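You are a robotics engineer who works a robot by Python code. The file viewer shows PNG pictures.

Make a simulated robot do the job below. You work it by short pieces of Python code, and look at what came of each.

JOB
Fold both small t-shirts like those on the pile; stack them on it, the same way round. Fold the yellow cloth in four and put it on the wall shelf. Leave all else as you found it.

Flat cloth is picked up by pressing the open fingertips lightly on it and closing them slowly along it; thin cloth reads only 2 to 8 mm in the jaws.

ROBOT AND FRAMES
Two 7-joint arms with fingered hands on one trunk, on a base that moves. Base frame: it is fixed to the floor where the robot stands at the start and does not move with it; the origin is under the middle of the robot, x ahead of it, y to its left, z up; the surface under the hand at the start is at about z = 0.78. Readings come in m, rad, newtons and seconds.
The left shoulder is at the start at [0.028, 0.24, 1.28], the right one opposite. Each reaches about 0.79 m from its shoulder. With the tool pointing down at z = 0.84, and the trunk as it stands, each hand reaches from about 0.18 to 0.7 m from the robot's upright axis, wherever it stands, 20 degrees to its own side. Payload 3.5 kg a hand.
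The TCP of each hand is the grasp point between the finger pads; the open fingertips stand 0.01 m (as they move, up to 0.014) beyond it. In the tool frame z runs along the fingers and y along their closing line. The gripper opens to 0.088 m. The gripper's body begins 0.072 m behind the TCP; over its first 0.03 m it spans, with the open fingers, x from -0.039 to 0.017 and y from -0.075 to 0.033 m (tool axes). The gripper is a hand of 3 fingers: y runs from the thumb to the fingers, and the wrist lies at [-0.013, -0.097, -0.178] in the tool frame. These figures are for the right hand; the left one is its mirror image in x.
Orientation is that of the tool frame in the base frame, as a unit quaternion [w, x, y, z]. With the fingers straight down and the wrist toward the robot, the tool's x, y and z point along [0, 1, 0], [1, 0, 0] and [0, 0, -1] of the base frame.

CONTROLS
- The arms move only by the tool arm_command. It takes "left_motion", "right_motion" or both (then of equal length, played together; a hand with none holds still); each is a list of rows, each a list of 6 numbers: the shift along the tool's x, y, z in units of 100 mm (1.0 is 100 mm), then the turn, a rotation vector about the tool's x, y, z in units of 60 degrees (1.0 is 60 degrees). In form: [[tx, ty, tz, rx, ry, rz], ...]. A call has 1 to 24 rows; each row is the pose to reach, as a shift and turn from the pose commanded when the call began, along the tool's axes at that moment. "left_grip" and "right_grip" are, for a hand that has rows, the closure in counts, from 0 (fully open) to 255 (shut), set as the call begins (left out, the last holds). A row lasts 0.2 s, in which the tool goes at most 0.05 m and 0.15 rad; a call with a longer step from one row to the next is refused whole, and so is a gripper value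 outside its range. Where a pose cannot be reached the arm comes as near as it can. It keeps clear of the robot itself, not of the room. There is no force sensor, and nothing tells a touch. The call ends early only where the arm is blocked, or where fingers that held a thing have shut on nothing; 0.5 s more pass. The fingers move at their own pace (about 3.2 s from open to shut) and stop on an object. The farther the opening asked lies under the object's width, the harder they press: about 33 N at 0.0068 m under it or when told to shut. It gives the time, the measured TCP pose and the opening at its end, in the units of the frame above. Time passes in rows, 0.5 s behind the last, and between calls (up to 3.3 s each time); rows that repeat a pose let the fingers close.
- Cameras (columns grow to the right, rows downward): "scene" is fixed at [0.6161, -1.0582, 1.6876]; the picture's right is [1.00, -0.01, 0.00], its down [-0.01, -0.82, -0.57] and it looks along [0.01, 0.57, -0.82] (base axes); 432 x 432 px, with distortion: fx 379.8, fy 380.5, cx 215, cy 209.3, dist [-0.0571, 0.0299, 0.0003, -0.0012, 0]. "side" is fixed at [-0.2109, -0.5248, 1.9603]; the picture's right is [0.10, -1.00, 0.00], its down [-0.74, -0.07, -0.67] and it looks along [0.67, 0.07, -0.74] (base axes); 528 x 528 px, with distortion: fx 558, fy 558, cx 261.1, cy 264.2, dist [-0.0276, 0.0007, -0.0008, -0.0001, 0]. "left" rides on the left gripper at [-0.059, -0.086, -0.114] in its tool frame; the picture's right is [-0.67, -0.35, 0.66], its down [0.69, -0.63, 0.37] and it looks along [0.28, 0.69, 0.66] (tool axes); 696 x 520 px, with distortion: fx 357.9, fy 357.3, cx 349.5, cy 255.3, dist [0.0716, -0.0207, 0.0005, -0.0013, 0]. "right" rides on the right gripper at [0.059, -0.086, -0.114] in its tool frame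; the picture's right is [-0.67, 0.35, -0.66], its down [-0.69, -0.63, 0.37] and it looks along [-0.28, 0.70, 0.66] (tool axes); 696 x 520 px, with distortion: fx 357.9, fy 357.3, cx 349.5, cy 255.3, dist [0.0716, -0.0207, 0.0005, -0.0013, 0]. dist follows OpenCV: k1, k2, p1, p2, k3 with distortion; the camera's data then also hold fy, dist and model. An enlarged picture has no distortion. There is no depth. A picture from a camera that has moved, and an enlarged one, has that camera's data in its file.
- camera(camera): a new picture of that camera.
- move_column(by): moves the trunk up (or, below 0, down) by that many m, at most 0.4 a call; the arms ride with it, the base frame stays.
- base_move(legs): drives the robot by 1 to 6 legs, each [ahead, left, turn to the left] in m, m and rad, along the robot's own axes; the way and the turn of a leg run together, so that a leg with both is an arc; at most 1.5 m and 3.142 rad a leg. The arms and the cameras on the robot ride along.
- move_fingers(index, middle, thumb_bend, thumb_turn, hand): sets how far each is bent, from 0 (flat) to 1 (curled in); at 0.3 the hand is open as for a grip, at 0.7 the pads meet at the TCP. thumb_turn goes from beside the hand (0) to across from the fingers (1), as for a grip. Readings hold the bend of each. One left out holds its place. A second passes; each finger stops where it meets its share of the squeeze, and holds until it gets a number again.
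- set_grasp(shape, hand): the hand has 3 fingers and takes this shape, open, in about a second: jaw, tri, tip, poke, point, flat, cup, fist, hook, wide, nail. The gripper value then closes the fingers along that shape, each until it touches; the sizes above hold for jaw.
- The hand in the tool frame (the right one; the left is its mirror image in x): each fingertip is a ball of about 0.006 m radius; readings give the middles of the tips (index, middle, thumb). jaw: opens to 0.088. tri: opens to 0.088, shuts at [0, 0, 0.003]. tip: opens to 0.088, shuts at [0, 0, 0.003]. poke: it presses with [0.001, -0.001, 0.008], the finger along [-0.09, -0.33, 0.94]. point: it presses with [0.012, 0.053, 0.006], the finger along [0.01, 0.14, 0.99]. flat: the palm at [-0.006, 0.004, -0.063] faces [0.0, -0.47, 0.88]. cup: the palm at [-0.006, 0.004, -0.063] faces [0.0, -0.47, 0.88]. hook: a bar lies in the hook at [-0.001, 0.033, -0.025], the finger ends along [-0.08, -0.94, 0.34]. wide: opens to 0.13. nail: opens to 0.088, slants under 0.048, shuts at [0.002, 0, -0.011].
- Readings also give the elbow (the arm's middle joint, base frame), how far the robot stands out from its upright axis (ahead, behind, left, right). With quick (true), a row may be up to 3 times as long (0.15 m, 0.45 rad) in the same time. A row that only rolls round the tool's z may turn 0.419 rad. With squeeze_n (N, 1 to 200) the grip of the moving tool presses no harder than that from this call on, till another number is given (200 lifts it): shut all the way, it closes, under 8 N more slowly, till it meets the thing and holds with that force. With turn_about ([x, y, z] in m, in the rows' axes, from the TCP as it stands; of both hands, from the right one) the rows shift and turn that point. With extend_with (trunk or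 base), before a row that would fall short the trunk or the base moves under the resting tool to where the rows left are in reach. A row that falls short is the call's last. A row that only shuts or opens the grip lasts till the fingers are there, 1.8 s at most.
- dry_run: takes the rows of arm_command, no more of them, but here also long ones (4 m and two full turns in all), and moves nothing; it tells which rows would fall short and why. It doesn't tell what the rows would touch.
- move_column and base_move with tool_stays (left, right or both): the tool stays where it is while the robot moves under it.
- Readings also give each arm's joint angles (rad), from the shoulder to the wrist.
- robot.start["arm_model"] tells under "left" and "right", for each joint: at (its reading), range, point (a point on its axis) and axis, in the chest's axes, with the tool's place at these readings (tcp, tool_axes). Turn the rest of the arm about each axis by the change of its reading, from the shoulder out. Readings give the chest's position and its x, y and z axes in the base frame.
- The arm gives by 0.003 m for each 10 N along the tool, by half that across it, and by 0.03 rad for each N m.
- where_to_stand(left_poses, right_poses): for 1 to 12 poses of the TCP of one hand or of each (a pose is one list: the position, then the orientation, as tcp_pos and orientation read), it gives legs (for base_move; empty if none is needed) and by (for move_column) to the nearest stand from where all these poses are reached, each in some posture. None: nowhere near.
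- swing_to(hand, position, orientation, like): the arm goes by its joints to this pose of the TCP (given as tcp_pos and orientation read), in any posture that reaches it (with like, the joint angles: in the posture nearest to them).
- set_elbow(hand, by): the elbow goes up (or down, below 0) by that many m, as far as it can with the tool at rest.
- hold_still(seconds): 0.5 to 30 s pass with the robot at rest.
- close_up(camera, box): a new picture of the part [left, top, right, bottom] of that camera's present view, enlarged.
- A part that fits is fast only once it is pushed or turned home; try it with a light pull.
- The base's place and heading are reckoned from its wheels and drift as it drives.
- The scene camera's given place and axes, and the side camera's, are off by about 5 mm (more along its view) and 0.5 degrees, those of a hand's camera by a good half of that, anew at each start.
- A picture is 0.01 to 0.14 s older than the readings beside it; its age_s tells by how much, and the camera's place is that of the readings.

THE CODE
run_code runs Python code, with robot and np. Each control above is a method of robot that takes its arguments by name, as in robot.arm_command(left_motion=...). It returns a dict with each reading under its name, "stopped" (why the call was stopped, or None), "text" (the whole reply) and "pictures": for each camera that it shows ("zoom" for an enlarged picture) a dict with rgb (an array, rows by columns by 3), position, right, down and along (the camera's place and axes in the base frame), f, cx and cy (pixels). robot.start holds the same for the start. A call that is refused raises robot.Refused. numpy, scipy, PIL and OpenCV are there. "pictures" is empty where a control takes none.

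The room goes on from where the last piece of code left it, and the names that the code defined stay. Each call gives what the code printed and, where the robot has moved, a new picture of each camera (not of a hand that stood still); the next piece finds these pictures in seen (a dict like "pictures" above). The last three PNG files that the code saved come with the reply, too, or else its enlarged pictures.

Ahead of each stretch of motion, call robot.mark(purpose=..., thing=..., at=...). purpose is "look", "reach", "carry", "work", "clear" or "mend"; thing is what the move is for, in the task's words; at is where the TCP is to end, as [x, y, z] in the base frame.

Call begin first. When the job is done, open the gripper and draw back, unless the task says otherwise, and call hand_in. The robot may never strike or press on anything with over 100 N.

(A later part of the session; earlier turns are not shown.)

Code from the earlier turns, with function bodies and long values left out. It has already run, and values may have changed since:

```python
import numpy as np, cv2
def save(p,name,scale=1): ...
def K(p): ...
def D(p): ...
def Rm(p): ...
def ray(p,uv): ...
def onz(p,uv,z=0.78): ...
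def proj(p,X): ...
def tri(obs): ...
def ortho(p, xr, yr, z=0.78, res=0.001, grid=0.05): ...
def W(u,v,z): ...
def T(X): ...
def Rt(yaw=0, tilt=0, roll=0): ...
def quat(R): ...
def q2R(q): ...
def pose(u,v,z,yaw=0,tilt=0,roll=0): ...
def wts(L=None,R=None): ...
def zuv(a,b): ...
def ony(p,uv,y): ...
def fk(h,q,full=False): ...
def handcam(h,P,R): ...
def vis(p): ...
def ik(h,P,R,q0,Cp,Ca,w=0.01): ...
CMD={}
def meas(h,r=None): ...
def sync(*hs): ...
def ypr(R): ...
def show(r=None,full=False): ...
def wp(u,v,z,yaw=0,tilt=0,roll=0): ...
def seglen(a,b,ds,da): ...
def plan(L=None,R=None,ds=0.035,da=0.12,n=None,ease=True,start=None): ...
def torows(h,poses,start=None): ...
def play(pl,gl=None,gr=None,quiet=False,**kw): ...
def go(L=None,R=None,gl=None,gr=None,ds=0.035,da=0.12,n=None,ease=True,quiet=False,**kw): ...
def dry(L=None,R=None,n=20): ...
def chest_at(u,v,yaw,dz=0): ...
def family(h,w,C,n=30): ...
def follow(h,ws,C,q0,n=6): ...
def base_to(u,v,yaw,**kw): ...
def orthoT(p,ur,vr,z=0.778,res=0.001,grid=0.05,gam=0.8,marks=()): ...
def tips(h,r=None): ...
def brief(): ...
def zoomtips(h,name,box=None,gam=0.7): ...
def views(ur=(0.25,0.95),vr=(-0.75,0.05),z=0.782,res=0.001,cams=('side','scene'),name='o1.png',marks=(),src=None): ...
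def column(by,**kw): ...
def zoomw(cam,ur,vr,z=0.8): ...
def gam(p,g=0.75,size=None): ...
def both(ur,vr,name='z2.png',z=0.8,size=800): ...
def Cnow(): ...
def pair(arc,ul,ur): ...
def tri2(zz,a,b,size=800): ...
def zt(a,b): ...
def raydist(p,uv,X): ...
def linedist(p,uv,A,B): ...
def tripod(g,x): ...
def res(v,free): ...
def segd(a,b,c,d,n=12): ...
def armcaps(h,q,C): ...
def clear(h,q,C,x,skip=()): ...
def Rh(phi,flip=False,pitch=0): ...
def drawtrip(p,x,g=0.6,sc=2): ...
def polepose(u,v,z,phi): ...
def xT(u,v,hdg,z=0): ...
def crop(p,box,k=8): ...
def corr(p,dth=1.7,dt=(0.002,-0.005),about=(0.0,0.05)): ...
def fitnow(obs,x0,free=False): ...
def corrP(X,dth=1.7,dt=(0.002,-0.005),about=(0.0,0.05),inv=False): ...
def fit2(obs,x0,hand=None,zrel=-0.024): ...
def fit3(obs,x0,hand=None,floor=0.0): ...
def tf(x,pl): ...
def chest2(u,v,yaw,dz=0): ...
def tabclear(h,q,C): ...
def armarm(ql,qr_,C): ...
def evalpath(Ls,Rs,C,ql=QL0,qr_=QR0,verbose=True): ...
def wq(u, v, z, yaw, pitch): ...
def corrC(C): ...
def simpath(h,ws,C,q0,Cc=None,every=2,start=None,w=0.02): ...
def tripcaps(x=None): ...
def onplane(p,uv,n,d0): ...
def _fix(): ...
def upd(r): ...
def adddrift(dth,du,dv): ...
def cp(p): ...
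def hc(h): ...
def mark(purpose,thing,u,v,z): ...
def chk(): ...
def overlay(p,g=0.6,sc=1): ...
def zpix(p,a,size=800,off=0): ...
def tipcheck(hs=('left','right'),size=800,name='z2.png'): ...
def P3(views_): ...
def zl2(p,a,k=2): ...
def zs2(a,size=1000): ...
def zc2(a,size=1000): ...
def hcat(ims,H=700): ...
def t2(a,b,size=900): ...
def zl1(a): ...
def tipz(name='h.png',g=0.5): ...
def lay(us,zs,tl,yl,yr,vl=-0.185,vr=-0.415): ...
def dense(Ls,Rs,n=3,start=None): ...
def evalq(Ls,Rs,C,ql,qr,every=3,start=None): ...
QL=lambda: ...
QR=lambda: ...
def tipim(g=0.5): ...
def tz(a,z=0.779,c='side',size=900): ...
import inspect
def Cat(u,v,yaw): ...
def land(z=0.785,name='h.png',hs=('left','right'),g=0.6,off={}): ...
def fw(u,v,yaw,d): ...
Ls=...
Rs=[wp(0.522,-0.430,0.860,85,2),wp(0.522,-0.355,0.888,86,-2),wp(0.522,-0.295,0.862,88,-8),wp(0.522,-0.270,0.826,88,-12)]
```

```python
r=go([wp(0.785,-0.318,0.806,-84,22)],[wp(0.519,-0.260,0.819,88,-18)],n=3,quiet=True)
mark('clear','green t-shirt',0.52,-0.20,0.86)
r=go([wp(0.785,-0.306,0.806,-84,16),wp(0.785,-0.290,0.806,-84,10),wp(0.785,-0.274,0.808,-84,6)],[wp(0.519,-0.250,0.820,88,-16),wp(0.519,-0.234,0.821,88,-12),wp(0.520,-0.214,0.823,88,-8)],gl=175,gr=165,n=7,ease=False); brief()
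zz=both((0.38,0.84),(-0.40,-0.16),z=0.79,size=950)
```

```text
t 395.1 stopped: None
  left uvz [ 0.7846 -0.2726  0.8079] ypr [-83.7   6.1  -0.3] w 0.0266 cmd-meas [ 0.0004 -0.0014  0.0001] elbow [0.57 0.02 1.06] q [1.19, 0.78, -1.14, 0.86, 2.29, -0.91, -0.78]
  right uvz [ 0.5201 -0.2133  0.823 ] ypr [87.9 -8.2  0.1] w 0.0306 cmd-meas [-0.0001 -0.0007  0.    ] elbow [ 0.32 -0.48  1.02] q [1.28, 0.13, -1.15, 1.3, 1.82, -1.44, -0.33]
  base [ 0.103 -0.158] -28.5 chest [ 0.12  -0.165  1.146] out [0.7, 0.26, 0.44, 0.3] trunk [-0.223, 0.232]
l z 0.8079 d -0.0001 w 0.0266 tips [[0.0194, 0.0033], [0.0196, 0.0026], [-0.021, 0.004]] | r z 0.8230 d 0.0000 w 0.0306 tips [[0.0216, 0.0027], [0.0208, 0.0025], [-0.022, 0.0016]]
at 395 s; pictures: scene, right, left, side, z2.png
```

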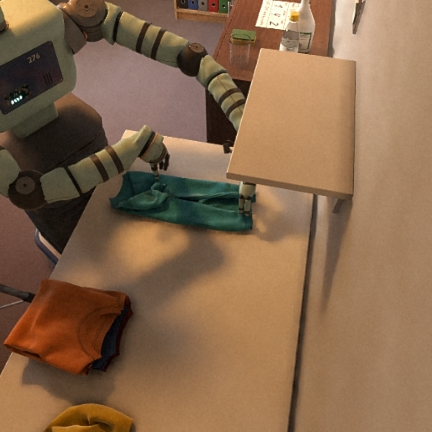

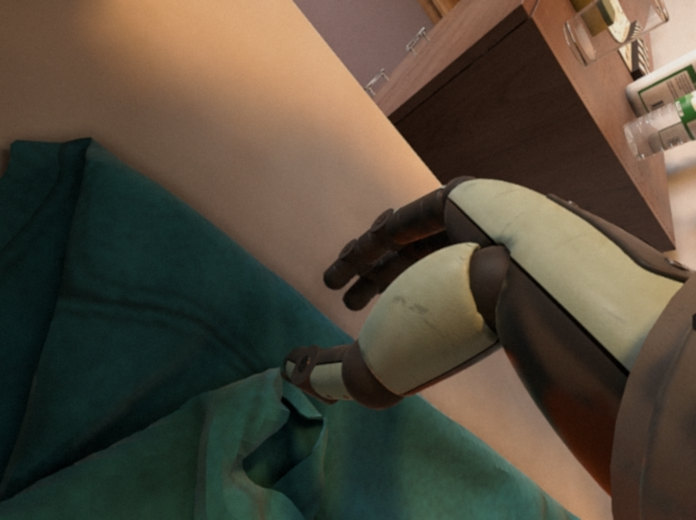

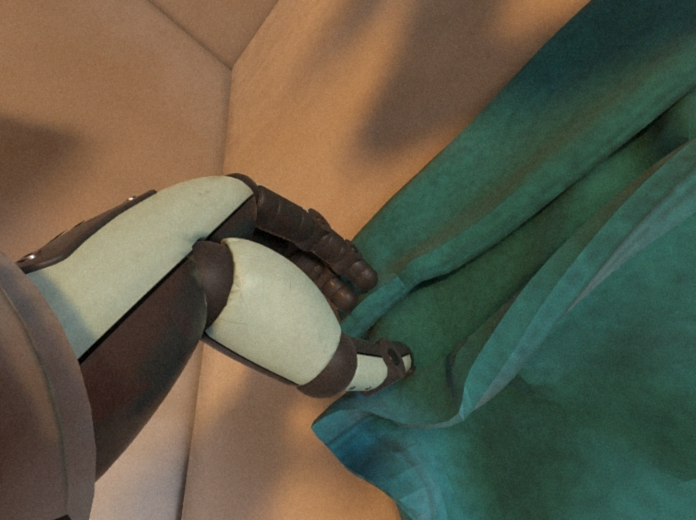

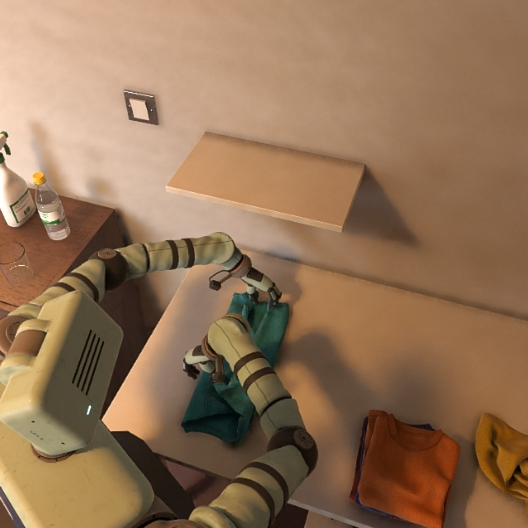

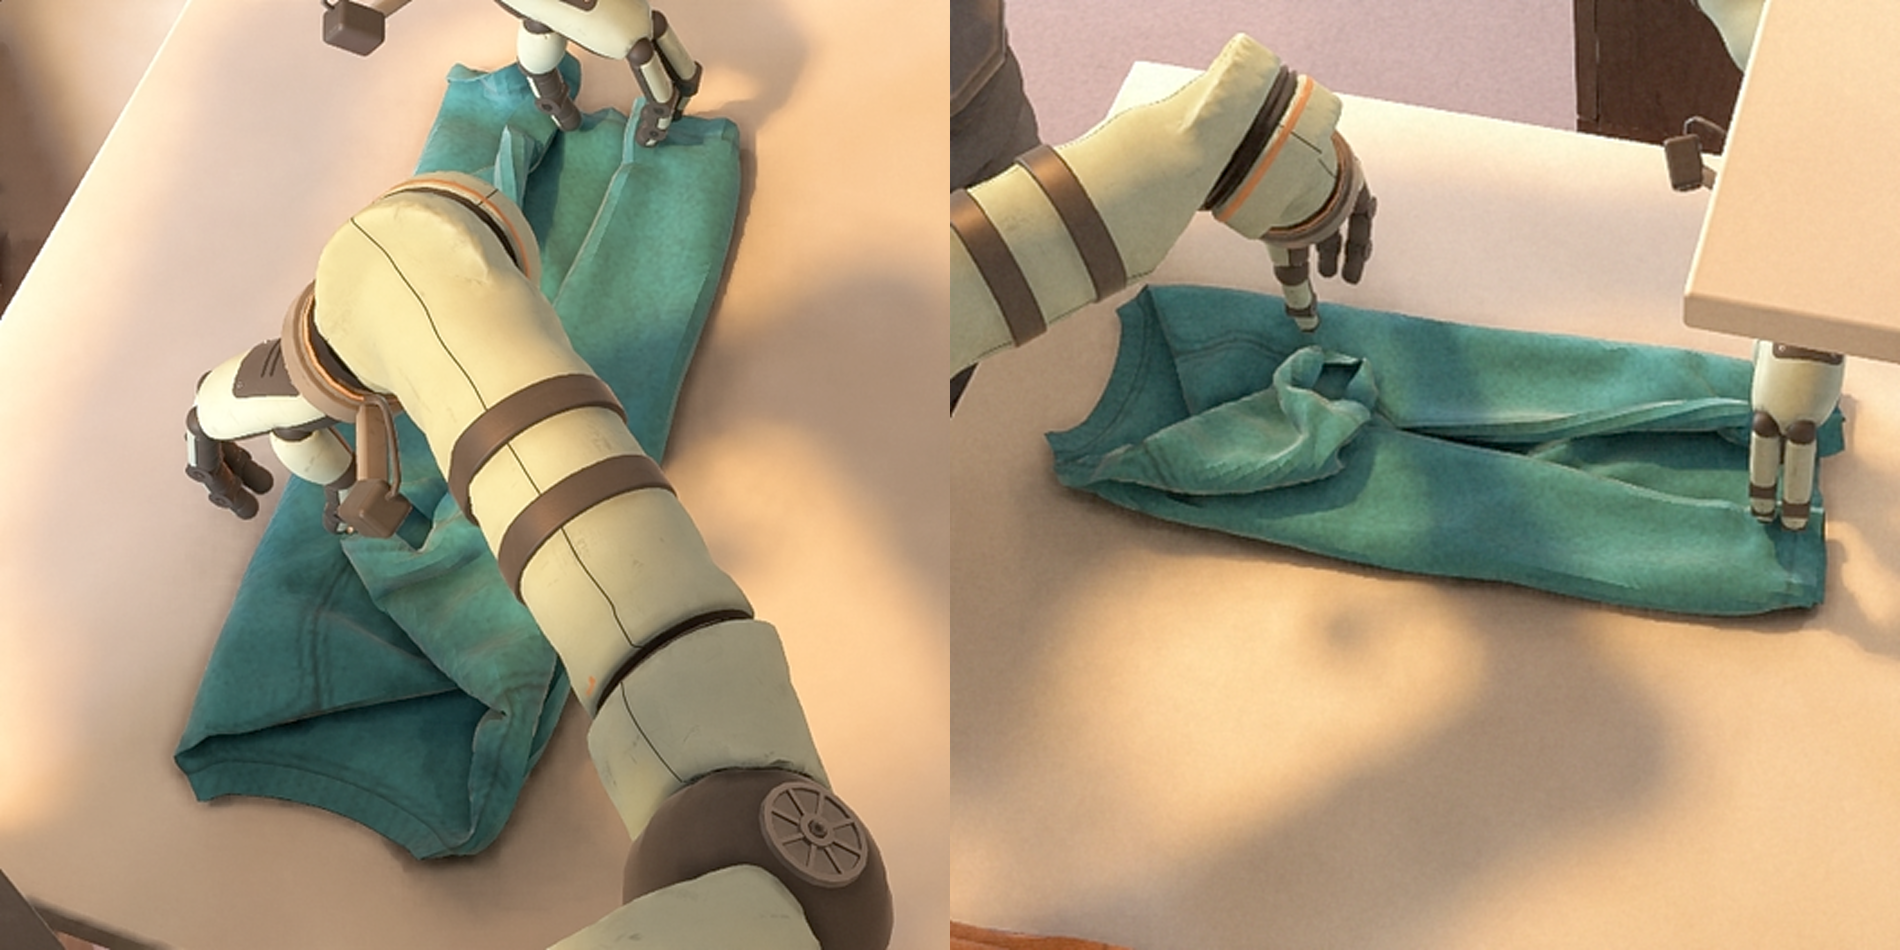

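```python
Ls=[wp(0.785,-0.268,0.83,-80,6),wp(0.775,-0.215,0.865,-40,12)];Rs=[wp(0.522,-0.210,0.85,85,-4),wp(0.56,-0.31,0.875,42,8)]
ql,qr=evalq(Ls,Rs,Cnow(),QL(),QR())
r=go(Ls,Rs,gl=135,gr=135); chk()
src=views((0.28,0.92),(-0.55,0.0),res=0.0008)
```

```text
L [ 0.78 -0.24  0.85] e0.000 [ 1.3  1.1 -1.4  1.4  1.7 -0.4  0. ] el [0.58 0.08 1.12] tab 0.06 | R [ 0.54 -0.25  0.86] e0.000 [ 1.2  0.3 -1.   1.5  1.6 -1.3 -0. ] el [ 0.29 -0.54  1.01] trip 0.11 tab 0.11 | aa 0.092 cam/palm
 L [ 0.78 -0.22  0.86] e0.000 [ 1.1  1.2 -1.2  1.6  0.9 -0.7  1.1] el [0.56 0.13 1.1 ] tab 0.08 | R [ 0.56 -0.31  0.88] e0.000 [ 1.1  0.5 -0.9  1.7  1.3 -1.1  0.3] el [ 0.25 -0.57  1.  ] trip 0.11 tab 0.10 | aa 0.094 cam/palm
t 397.7 stopped: None
  left uvz [ 0.775  -0.2138  0.8653] ypr [-39.7  12.   -0.1] w 0.0392 cmd-meas [ 0.     -0.0012 -0.0003] elbow [0.56 0.12 1.12] q [1.21, 1.19, -1.34, 1.66, 0.87, -0.68, 1.22]
  right uvz [ 0.5603 -0.3099  0.8752] ypr [42.2  8.   0. ] w 0.0407 cmd-meas [-0.0003 -0.0001 -0.0002] elbow [ 0.25 -0.58  1.  ] q [1.11, 0.47, -0.98, 1.68, 1.34, -1.12, 0.34]
  base [ 0.103 -0.158] -28.5 chest [ 0.12  -0.165  1.146] out [0.67, 0.26, 0.54, 0.36] trunk [-0.223, 0.232]
trip R (np.float64(0.11), 'upper5') L (np.float64(0.574), 'upper5') tab 0.078 0.101 aa (np.float64(0.09444201124080186), 'cam/palm')
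at 398 s; pictures: scene, right, left, side, o1.png
```

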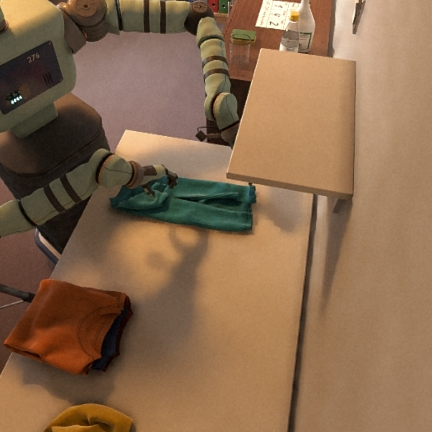

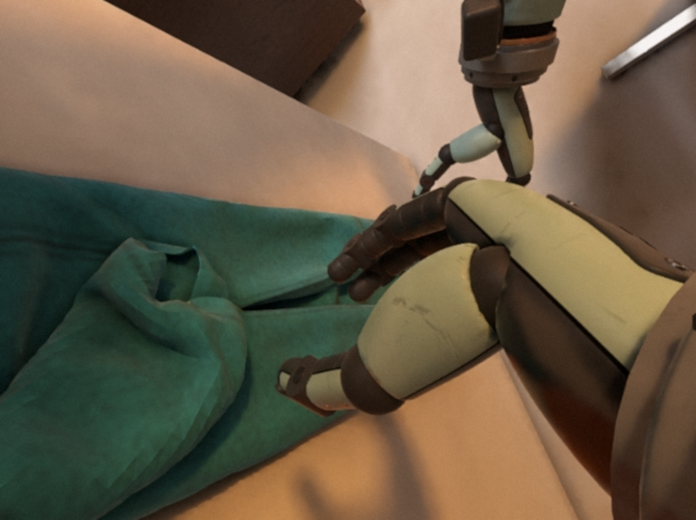

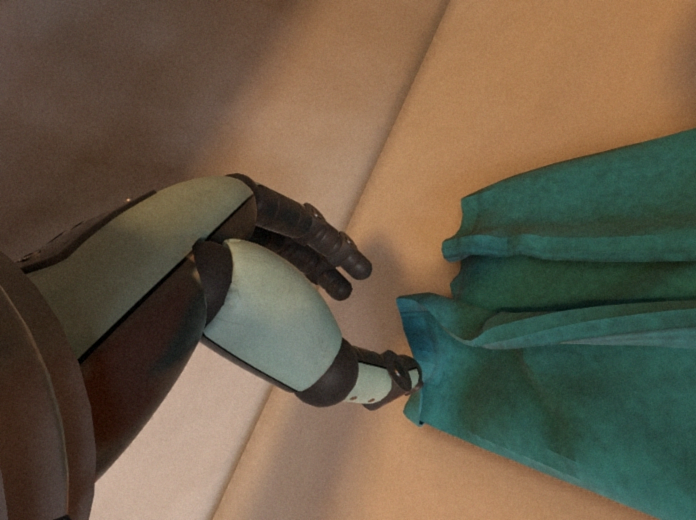

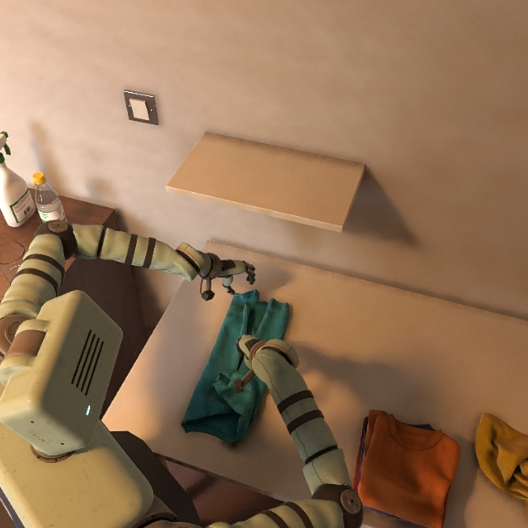

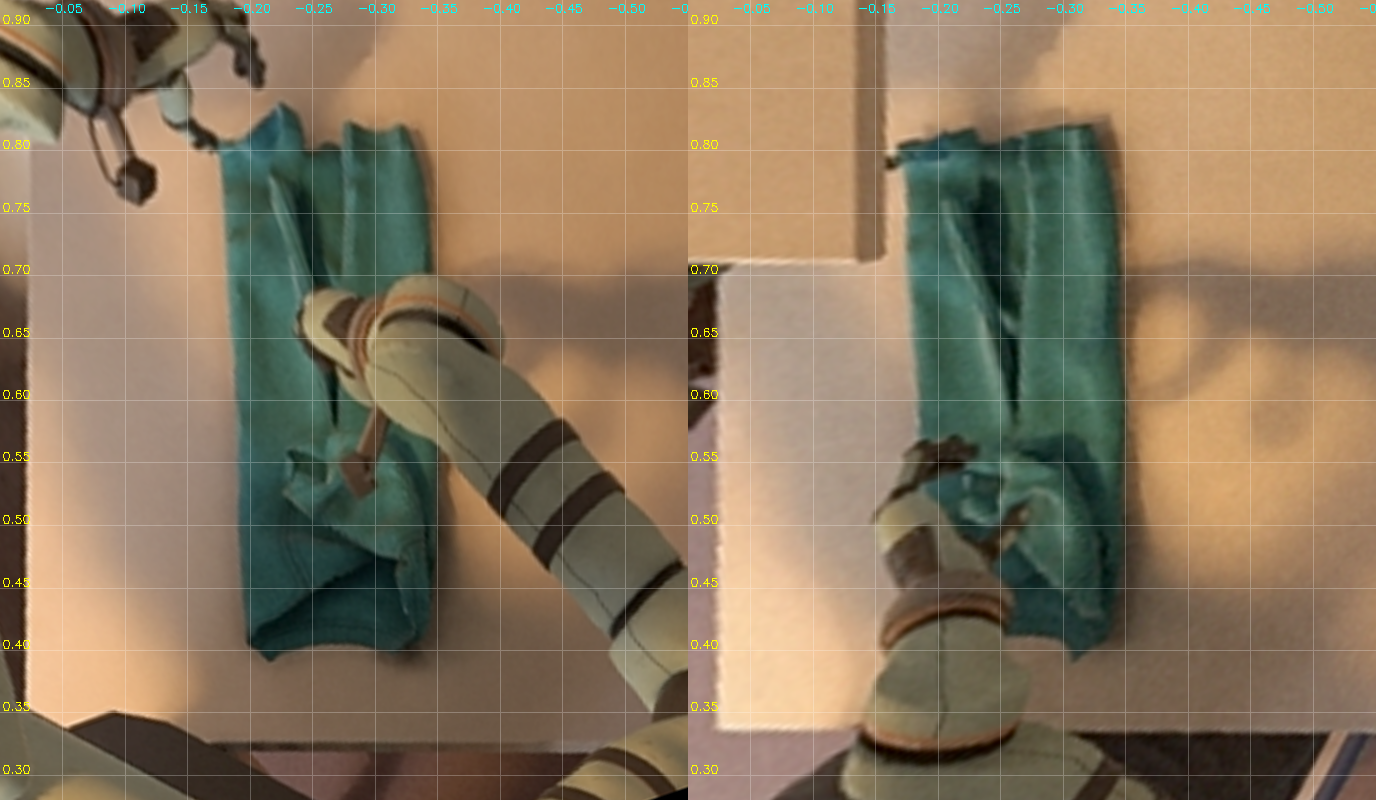

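```python
Ls=[wp(0.797,-0.200,0.83,-25,6),wp(0.797,-0.200,0.79,-25,4),wp(0.76,-0.202,0.88,-25,10),wp(0.62,-0.208,0.95,-25,15),wp(0.50,-0.213,0.90,-25,20),wp(0.445,-0.216,0.825,-25,22)]
Rs=[wp(0.802,-0.308,0.83,25,6),wp(0.802,-0.308,0.79,25,4),wp(0.765,-0.31,0.88,25,10),wp(0.625,-0.314,0.95,25,15),wp(0.505,-0.318,0.90,25,20),wp(0.45,-0.32,0.825,25,22)]
for b in [(0.10,-0.15,-8),(0.10,-0.12,-11)]:
    C2=Cat(*b); print(b)
    ql,e,pp=ik('left',*CMD['left'],QL(),*C2); qr,e,pp=ik('right',*CMD['right'],QR(),*C2)
    evalq(Ls,Rs,C2,ql,qr)
```

```text
(0.1, -0.15, -8)
 L [ 0.79 -0.21  0.85] e0.000 [ 1.4  0.5 -1.4  1.   1.2 -0.7  0.9] el [0.5  0.08 1.09] tab 0.08 | R [ 0.69 -0.31  0.85] e0.000 [ 1.   0.7 -0.8  1.5  1.2 -1.   0.4] el [ 0.36 -0.55  1.01] trip 0.17 tab 0.09 | aa 0.043 cam/palm
 L [ 0.8  -0.2   0.82] e0.000 [ 1.4  0.4 -1.4  0.8  1.2 -0.7  0.9] el [0.5  0.05 1.07] tab 0.10 | R [ 0.8  -0.31  0.82] e0.000 [ 1.3  0.3 -0.8  0.5  1.4 -0.8 -0.1] el [ 0.43 -0.42  1.05] trip 0.18 tab 0.09 | aa 0.026 palm/palm
 L [ 0.76 -0.2   0.88] e0.000 [ 1.4  0.6 -1.4  1.3  1.  -0.9  1.3] el [0.51 0.1  1.1 ] tab 0.09 | R [ 0.77 -0.31  0.88] e0.000 [ 1.1  0.5 -0.8  1.1  1.2 -1.   0.4] el [ 0.4  -0.5   1.03] trip 0.18 tab 0.08 | aa 0.028 fing/fing
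 L [ 0.65 -0.21  0.94] e0.000 [ 1.4  0.7 -1.3  1.9  0.9 -1.4  1.8] el [0.5  0.15 1.11] tab 0.18 | R [ 0.65 -0.31  0.94] e0.000 [ 0.9  0.8 -0.7  1.9  1.1 -1.3  0.8] el [ 0.34 -0.58  1.01] trip 0.17 tab 0.08 | aa 0.027 fing/fing
 L [ 0.53 -0.21  0.91] e0.000 [ 1.3  0.7 -1.4  2.2  0.8 -1.9  2.2] el [0.49 0.13 1.07] tab 0.19 | R [ 0.54 -0.32  0.91] e0.000 [ 0.6  0.9 -0.6  2.3  0.8 -1.3  1. ] el [ 0.25 -0.62  0.98] trip 0.17 tab 0.08 | aa 0.025 fing/fing
 L [ 0.44 -0.22  0.82] e0.000 [ 1.1  0.5 -1.6  2.2  0.5 -2.1  2.4] el [0.45 0.11 0.98] tab 0.09 | R [ 0.45 -0.32  0.82] e0.000 [ 0.1  0.9 -0.7  2.4  0.3 -1.   0.9] el [ 0.13 -0.62  0.94] trip 0.09 tab 0.09 | aa 0.024 fing/fing
(0.1, -0.12, -11)
 L [ 0.79 -0.21  0.85] e0.000 [ 1.4  0.5 -1.4  1.   1.1 -0.7  1. ] el [0.52 0.09 1.09] tab 0.08 | R [ 0.69 -0.31  0.85] e0.000 [ 1.   0.7 -0.8  1.4  1.3 -1.   0.3] el [ 0.34 -0.53  1.01] trip 0.18 tab 0.10 | aa 0.043 cam/palm
 L [ 0.8  -0.2   0.82] e0.000 [ 1.4  0.4 -1.4  0.8  1.2 -0.8  1. ] el [0.51 0.06 1.07] tab 0.10 | R [ 0.8  -0.31  0.82] e0.003 [ 1.4  0.2 -1.1  0.2  1.9 -0.7 -0.4] el [ 0.42 -0.36  1.07] trip 0.19 tab 0.10 | aa 0.025 palm/palm
 L [ 0.76 -0.2   0.88] e0.000 [ 1.4  0.6 -1.4  1.3  1.  -1.   1.4] el [0.52 0.11 1.1 ] tab 0.09 | R [ 0.77 -0.31  0.88] e0.000 [ 1.7  0.6 -1.9  1.1  1.9 -0.3  0.2] el [ 0.42 -0.47  1.16] trip 0.19 tab 0.08 | aa 0.028 fing/fing
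 L [ 0.65 -0.21  0.94] e0.000 [ 1.4  0.7 -1.3  1.9  1.  -1.4  1.8] el [0.52 0.15 1.12] tab 0.18 | R [ 0.65 -0.31  0.94] e0.000 [ 1.6  1.  -1.7  1.8  0.9 -0.6  1.2] el [ 0.35 -0.57  1.19] trip 0.19 tab 0.18 | aa 0.027 fing/fing
 L [ 0.53 -0.21  0.91] e0.000 [ 1.3  0.6 -1.4  2.2  0.9 -1.9  2.3] el [0.51 0.13 1.07] tab 0.19 | R [ 0.54 -0.32  0.91] e0.000 [ 1.3  1.3 -1.5  2.3  0.5 -0.8  1.6] el [ 0.28 -0.63  1.15] trip 0.18 tab 0.19 | aa 0.025 fing/fing
 L [ 0.44 -0.22  0.82] e0.000 [ 1.1  0.4 -1.6  2.2  0.6 -2.2  2.5] el [0.47 0.1  0.98] tab 0.09 | R [ 0.45 -0.32  0.82] e0.000 [ 0.8  1.3 -1.5  2.4 -0.1 -0.9  1.8] el [ 0.22 -0.64  1.07] trip 0.12 tab 0.09 | aa 0.024 fing/fing
at 398 s; pictures: none, as the robot has not moved
```

```python
mark('reach','green t-shirt',0.80,-0.308,0.79)
r=base_to(0.10,-0.128,-7.5,tool_stays='both'); chk()
Ls=[wp(0.795,-0.200,0.835,-25,8)];Rs=[wp(0.795,-0.310,0.835,25,8)]
evalq(Ls,Rs,Cnow(),QL(),QR())
r=go(Ls,Rs); chk(); land(z=0.79)
```

```text
t 401.4 stopped: None
  left uvz [ 0.7759 -0.2035  0.8653] ypr [-38.5  11.9   0. ] w 0.0392 cmd-meas [0. 0. 0.] elbow [0.5 0.1 1.1] q [1.5, 0.49, -1.48, 1.05, 1.23, -0.58, 0.77]
  right uvz [ 0.5627 -0.3025  0.8755] ypr [43.4  8.2  0.1] w 0.0407 cmd-meas [0. 0. 0.] elbow [ 0.29 -0.61  1.03] q [0.8, 1.01, -0.79, 2.05, 1.28, -1.03, 0.51]
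  base [ 0.101 -0.128] -6.1 chest [ 0.118 -0.131  1.146] out [0.73, 0.25, 0.34, 0.53] trunk [-0.223, 0.232]
trip R (np.float64(0.189), 'upper5') L (np.float64(0.607), 'upper5') tab 0.079 0.103 aa (np.float64(0.09422307709645229), 'cam/palm')
 L [ 0.8  -0.2   0.84] e0.000 [ 1.5  0.3 -1.5  0.8  1.2 -0.7  1. ] el [0.49 0.05 1.08] tab 0.09 | R [ 0.8  -0.31  0.84] e0.000 [ 1.2  0.5 -0.8  0.8  1.3 -0.8  0.1] el [ 0.42 -0.45  1.03] trip 0.19 tab 0.09 | aa 0.030 fing/fing
t 404.1 stopped: None
  left uvz [ 0.7952 -0.1977  0.8344] ypr [-25.2   8.2  -0.2] w 0.0392 cmd-meas [-0.0002 -0.0023  0.0006] elbow [0.49 0.06 1.09] q [1.48, 0.35, -1.48, 0.83, 1.17, -0.7, 1.0]
  right uvz [ 0.7949 -0.3081  0.8351] ypr [25.1  8.1 -0. ] w 0.0407 cmd-meas [ 0.0001 -0.0019 -0.0001] elbow [ 0.41 -0.45  1.03] q [1.2, 0.46, -0.82, 0.84, 1.31, -0.84, 0.14]
  base [ 0.101 -0.128] -6.1 chest [ 0.119 -0.131  1.146] out [0.76, 0.25, 0.31, 0.37] trunk [-0.223, 0.232]
trip R (np.float64(0.194), 'upper5') L (np.float64(0.608), 'upper5') tab 0.092 0.090 aa (np.float64(0.030797829917468413), 'fing/fing')
at 404 s; pictures: scene, right, left, side, h.png
```

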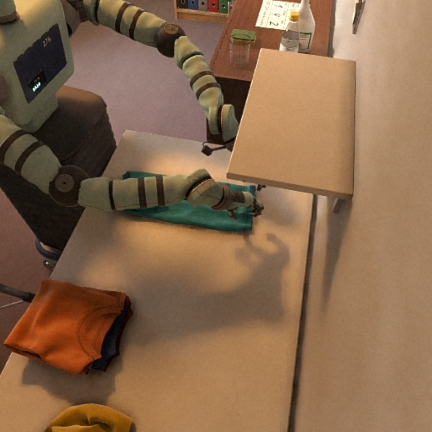

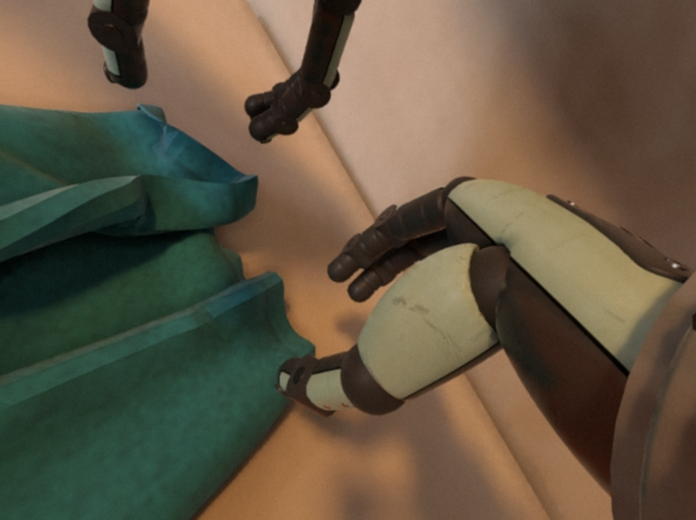

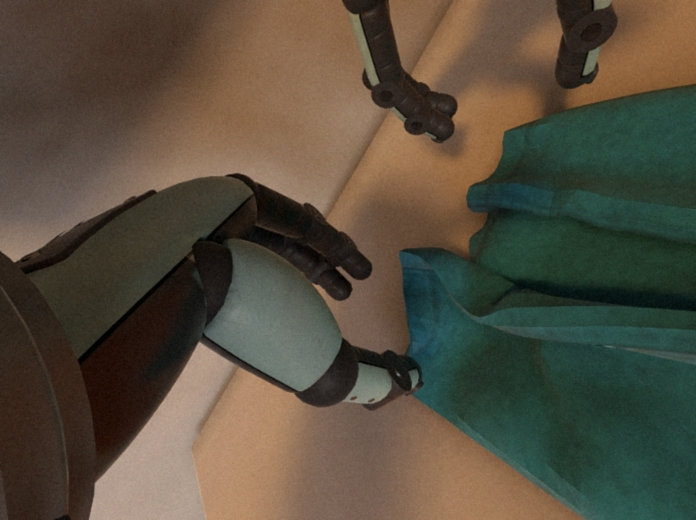

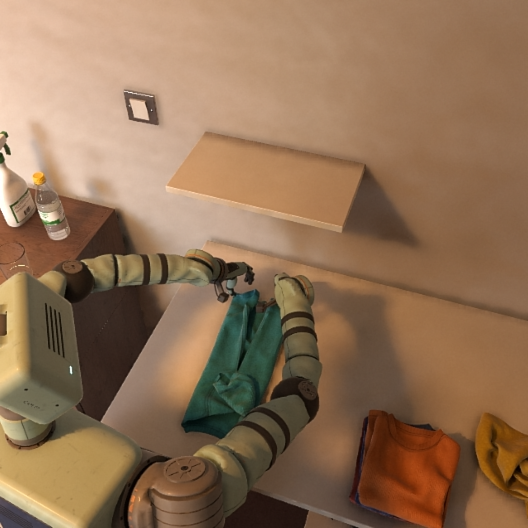

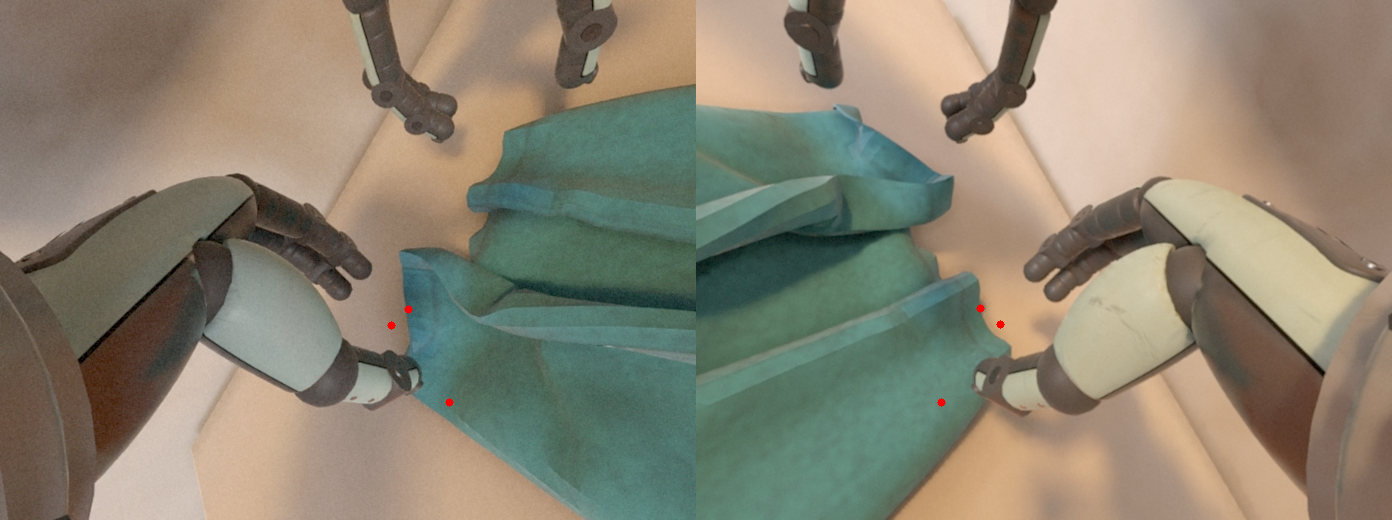

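```python
pl_=hc('left'); pr_=hc('right')
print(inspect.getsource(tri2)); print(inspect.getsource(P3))
def ray(p,q):
    a=onz(p,q,p['position'][2]-0.1) ; d=a-p['position']; return np.array(p['position']),d/np.linalg.norm(d)
def trih(p1,q1,p2,q2):
    o1,d1=ray(p1,q1); o2,d2=ray(p2,q2); s=np.linalg.lstsq(np.array([d1,-d2]).T,o2-o1,rcond=None)[0]; a=o1+s[0]*d1; b=o2+s[1]*d2
    return T((a+b)/2).round(3).tolist(),round(float(np.linalg.norm(a-b)),4)
for a,b in [((401,250),(257,177)),((470,190),(277,273)),((505,132),(313,348)),((471,238),(238,255)),((480,320),(138,180))]: print(trih(pl_,a,pr_,b))
print(T(onz(pr_,(140,107),0.795)).round(3),T(onz(pl_,(415,395),0.79)).round(3),T(onz(pl_,(500,462),0.79)).round(3),T(onz(pr_,(270,440),0.79)).round(3))
print(tips('left').round(3),tips('right').round(3))
```

```text
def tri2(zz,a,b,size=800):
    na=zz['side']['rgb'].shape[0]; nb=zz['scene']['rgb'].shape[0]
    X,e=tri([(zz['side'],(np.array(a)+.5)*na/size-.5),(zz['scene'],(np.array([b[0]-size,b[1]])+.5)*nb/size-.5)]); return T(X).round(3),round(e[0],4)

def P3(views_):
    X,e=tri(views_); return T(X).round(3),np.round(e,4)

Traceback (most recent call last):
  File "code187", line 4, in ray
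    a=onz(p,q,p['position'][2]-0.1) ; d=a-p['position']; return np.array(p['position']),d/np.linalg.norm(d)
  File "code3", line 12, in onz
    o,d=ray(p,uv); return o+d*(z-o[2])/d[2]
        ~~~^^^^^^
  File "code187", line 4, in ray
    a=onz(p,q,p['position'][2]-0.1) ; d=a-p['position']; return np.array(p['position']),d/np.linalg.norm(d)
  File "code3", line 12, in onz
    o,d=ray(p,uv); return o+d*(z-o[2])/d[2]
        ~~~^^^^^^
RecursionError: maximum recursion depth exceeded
at 404 s; pictures: none, as the robot has not moved
```

```python
def ray(p,uv):
    n=cv2.undistortPoints(np.array([[uv]],float),K(p),D(p))[0,0]
    d=Rm(p).T@np.array([n[0],n[1],1.]); return np.array(p['position'],float),d/np.linalg.norm(d)
for a,b in [((401,250),(257,177)),((470,190),(277,273)),((505,132),(313,348)),((471,238),(238,255)),((480,320),(138,180))]: print(P3([(pl_,a),(pr_,b)]))
print(T(onz(pr_,(140,107),0.795)).round(3),T(onz(pl_,(415,395),0.79)).round(3),T(onz(pl_,(500,462),0.79)).round(3),T(onz(pr_,(270,440),0.79)).round(3))
print(tips('left').round(3),tips('right').round(3))
```

```text
(array([ 0.803, -0.234,  0.83 ]), array([0.0009, 0.0009]))
(array([ 0.799, -0.277,  0.814]), array([0.0009, 0.0009]))
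(array([ 0.806, -0.316,  0.805]), array([0.0001, 0.0001]))
(array([ 0.797, -0.258,  0.8  ]), array([0.0009, 0.0009]))
(array([ 0.762, -0.222,  0.813]), array([0.0003, 0.0003]))
[ 0.795 -0.169  0.795] [ 0.788 -0.179  0.79 ] [ 0.743 -0.181  0.79 ] [ 0.773 -0.339  0.79 ]
[[ 0.818 -0.213  0.835]
 [ 0.824 -0.201  0.834]
 [ 0.772 -0.186  0.828]] [[ 0.816 -0.292  0.835]
 [ 0.823 -0.305  0.835]
 [ 0.771 -0.319  0.829]]
at 404 s; pictures: none, as the robot has not moved
```

```python
r=go([wp(0.796,-0.206,0.812,-25,5),wp(0.795,-0.206,0.7895,-25,2)],[wp(0.798,-0.311,0.812,25,5),wp(0.797,-0.311,0.7895,25,2)],n=5); brief()
r=go([wp(*fw(0.795,-0.206,-25,-0.007),0.7895,-25,2)],[wp(*fw(0.797,-0.311,25,-0.007),0.7895,25,2)],gl=255,gr=255,n=8,ease=False,squeeze_n=12); brief(); tipz()
```

```text
t 405.6 stopped: None
  left uvz [ 0.7948 -0.2045  0.7937] ypr [-25.1   2.5  -0.6] w 0.0389 cmd-meas [ 0.0002 -0.0015 -0.0042] elbow [ 0.46 -0.03  1.06] q [1.46, 0.01, -1.3, 0.17, 1.53, -0.66, 0.35]
  right uvz [ 0.7979 -0.3083  0.7928] ypr [25.3  1.6 -0.2] w 0.0407 cmd-meas [-0.0009 -0.0027 -0.0033] elbow [ 0.43 -0.38  1.05] q [1.34, 0.23, -0.75, 0.29, 1.47, -0.82, -0.25]
  base [ 0.101 -0.128] -6.1 chest [ 0.116 -0.13   1.146] out [0.77, 0.25, 0.31, 0.3] trunk [-0.223, 0.232]
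l z 0.7937 d 0.0042 w 0.0389 tips [[0.0271, 0.0034], [0.0269, 0.0043], [-0.0255, 0.0028]] | r z 0.7928 d 0.0033 w 0.0407 tips [[0.0261, 0.0034], [0.0268, 0.0037], [-0.0254, 0.0027]]
t 410.4 stopped: None
  left uvz [ 0.7895 -0.2011  0.7942] ypr [-25.1   2.8  -0. ] w 0.0 cmd-meas [-0.0008 -0.0019 -0.0047] elbow [0.48 0.01 1.06] q [1.45, 0.18, -1.46, 0.51, 1.4, -0.68, 0.69]
  right uvz [ 0.7923 -0.3107  0.7934] ypr [25.3  1.9 -0.1] w 0.0 cmd-meas [-0.0017 -0.0033 -0.0039] elbow [ 0.43 -0.41  1.04] q [1.26, 0.32, -0.81, 0.51, 1.41, -0.84, -0.08]
  base [ 0.101 -0.128] -6.1 chest [ 0.117 -0.13   1.146] out [0.74, 0.25, 0.31, 0.32] trunk [-0.223, 0.232]
l z 0.7942 d 0.0047 w 0.0000 tips [[0.0008, 0.003], [0.0004, 0.0043], [-0.0128, 0.0046]] | r z 0.7934 d 0.0039 w 0.0000 tips [[0.0002, 0.003], [-0.0001, 0.0038], [-0.0154, 0.0024]]
at 411 s; pictures: scene, right, left, side, h.png
```

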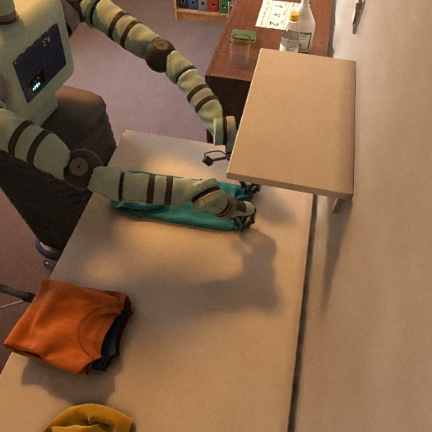

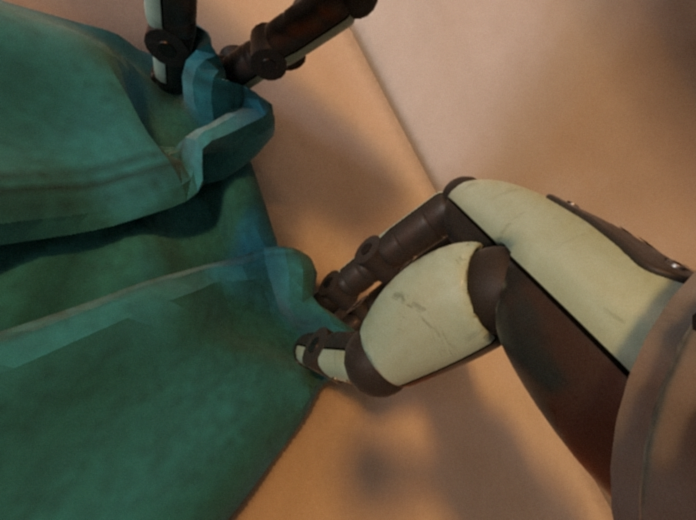

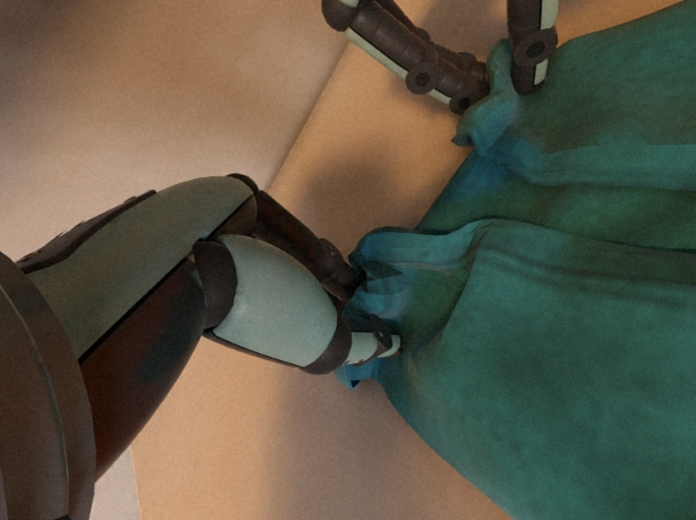

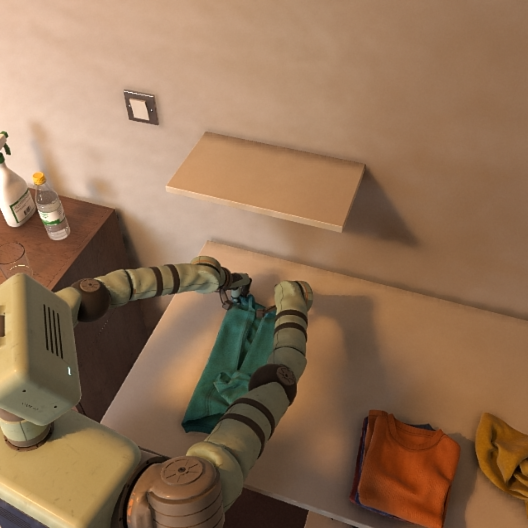

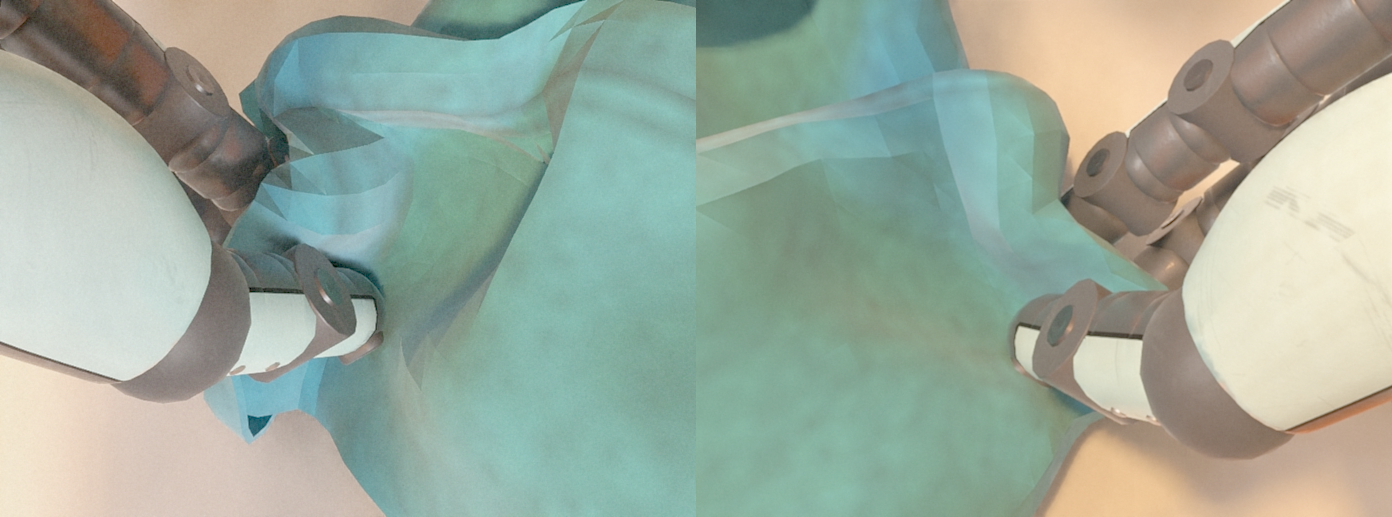

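```python
mark('work','green t-shirt',0.452,-0.32,0.825)
Ls=[wp(0.786,-0.202,0.81,-25,4),wp(0.762,-0.202,0.868,-25,8),wp(0.70,-0.204,0.922,-25,12),wp(0.622,-0.206,0.94,-25,16)]
Rs=[wp(0.789,-0.314,0.81,25,4),wp(0.764,-0.315,0.868,25,8),wp(0.70,-0.318,0.922,25,12),wp(0.622,-0.321,0.94,25,16)]
r=go(Ls,Rs,ds=0.03); brief(); chk()
zz=both((0.38,0.72),(-0.40,-0.14),z=0.84,size=950)
```

```text
t 414.5 stopped: None
  left uvz [ 0.6203 -0.2032  0.9414] ypr [-25.1  16.7  -0.1] w 0.0 cmd-meas [ 0.0017 -0.0028 -0.0014] elbow [0.5  0.15 1.15] q [1.58, 0.71, -1.47, 1.96, 0.91, -1.42, 1.96]
  right uvz [ 0.6226 -0.3195  0.9397] ypr [25.2 16.  -0. ] w 0.0 cmd-meas [-0.0006 -0.0015  0.0003] elbow [ 0.31 -0.6   1.03] q [0.87, 0.98, -0.69, 2.04, 1.08, -1.15, 0.92]
  base [ 0.101 -0.128] -6.1 chest [ 0.118 -0.131  1.145] out [0.57, 0.25, 0.38, 0.52] trunk [-0.223, 0.232]
l z 0.9414 d 0.0014 w 0.0000 tips [[0.0008, 0.003], [0.0003, 0.0041], [-0.0109, 0.0043]] | r z 0.9397 d -0.0003 w 0.0000 tips [[0.0002, 0.003], [-0.0001, 0.0038], [-0.0154, 0.0024]]
trip R (np.float64(0.191), 'upper5') L (np.float64(0.607), 'upper5') tab 0.210 0.109 aa (np.float64(0.0365888071353), 'fing/fing')
at 415 s; pictures: scene, right, left, side, z2.png
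```

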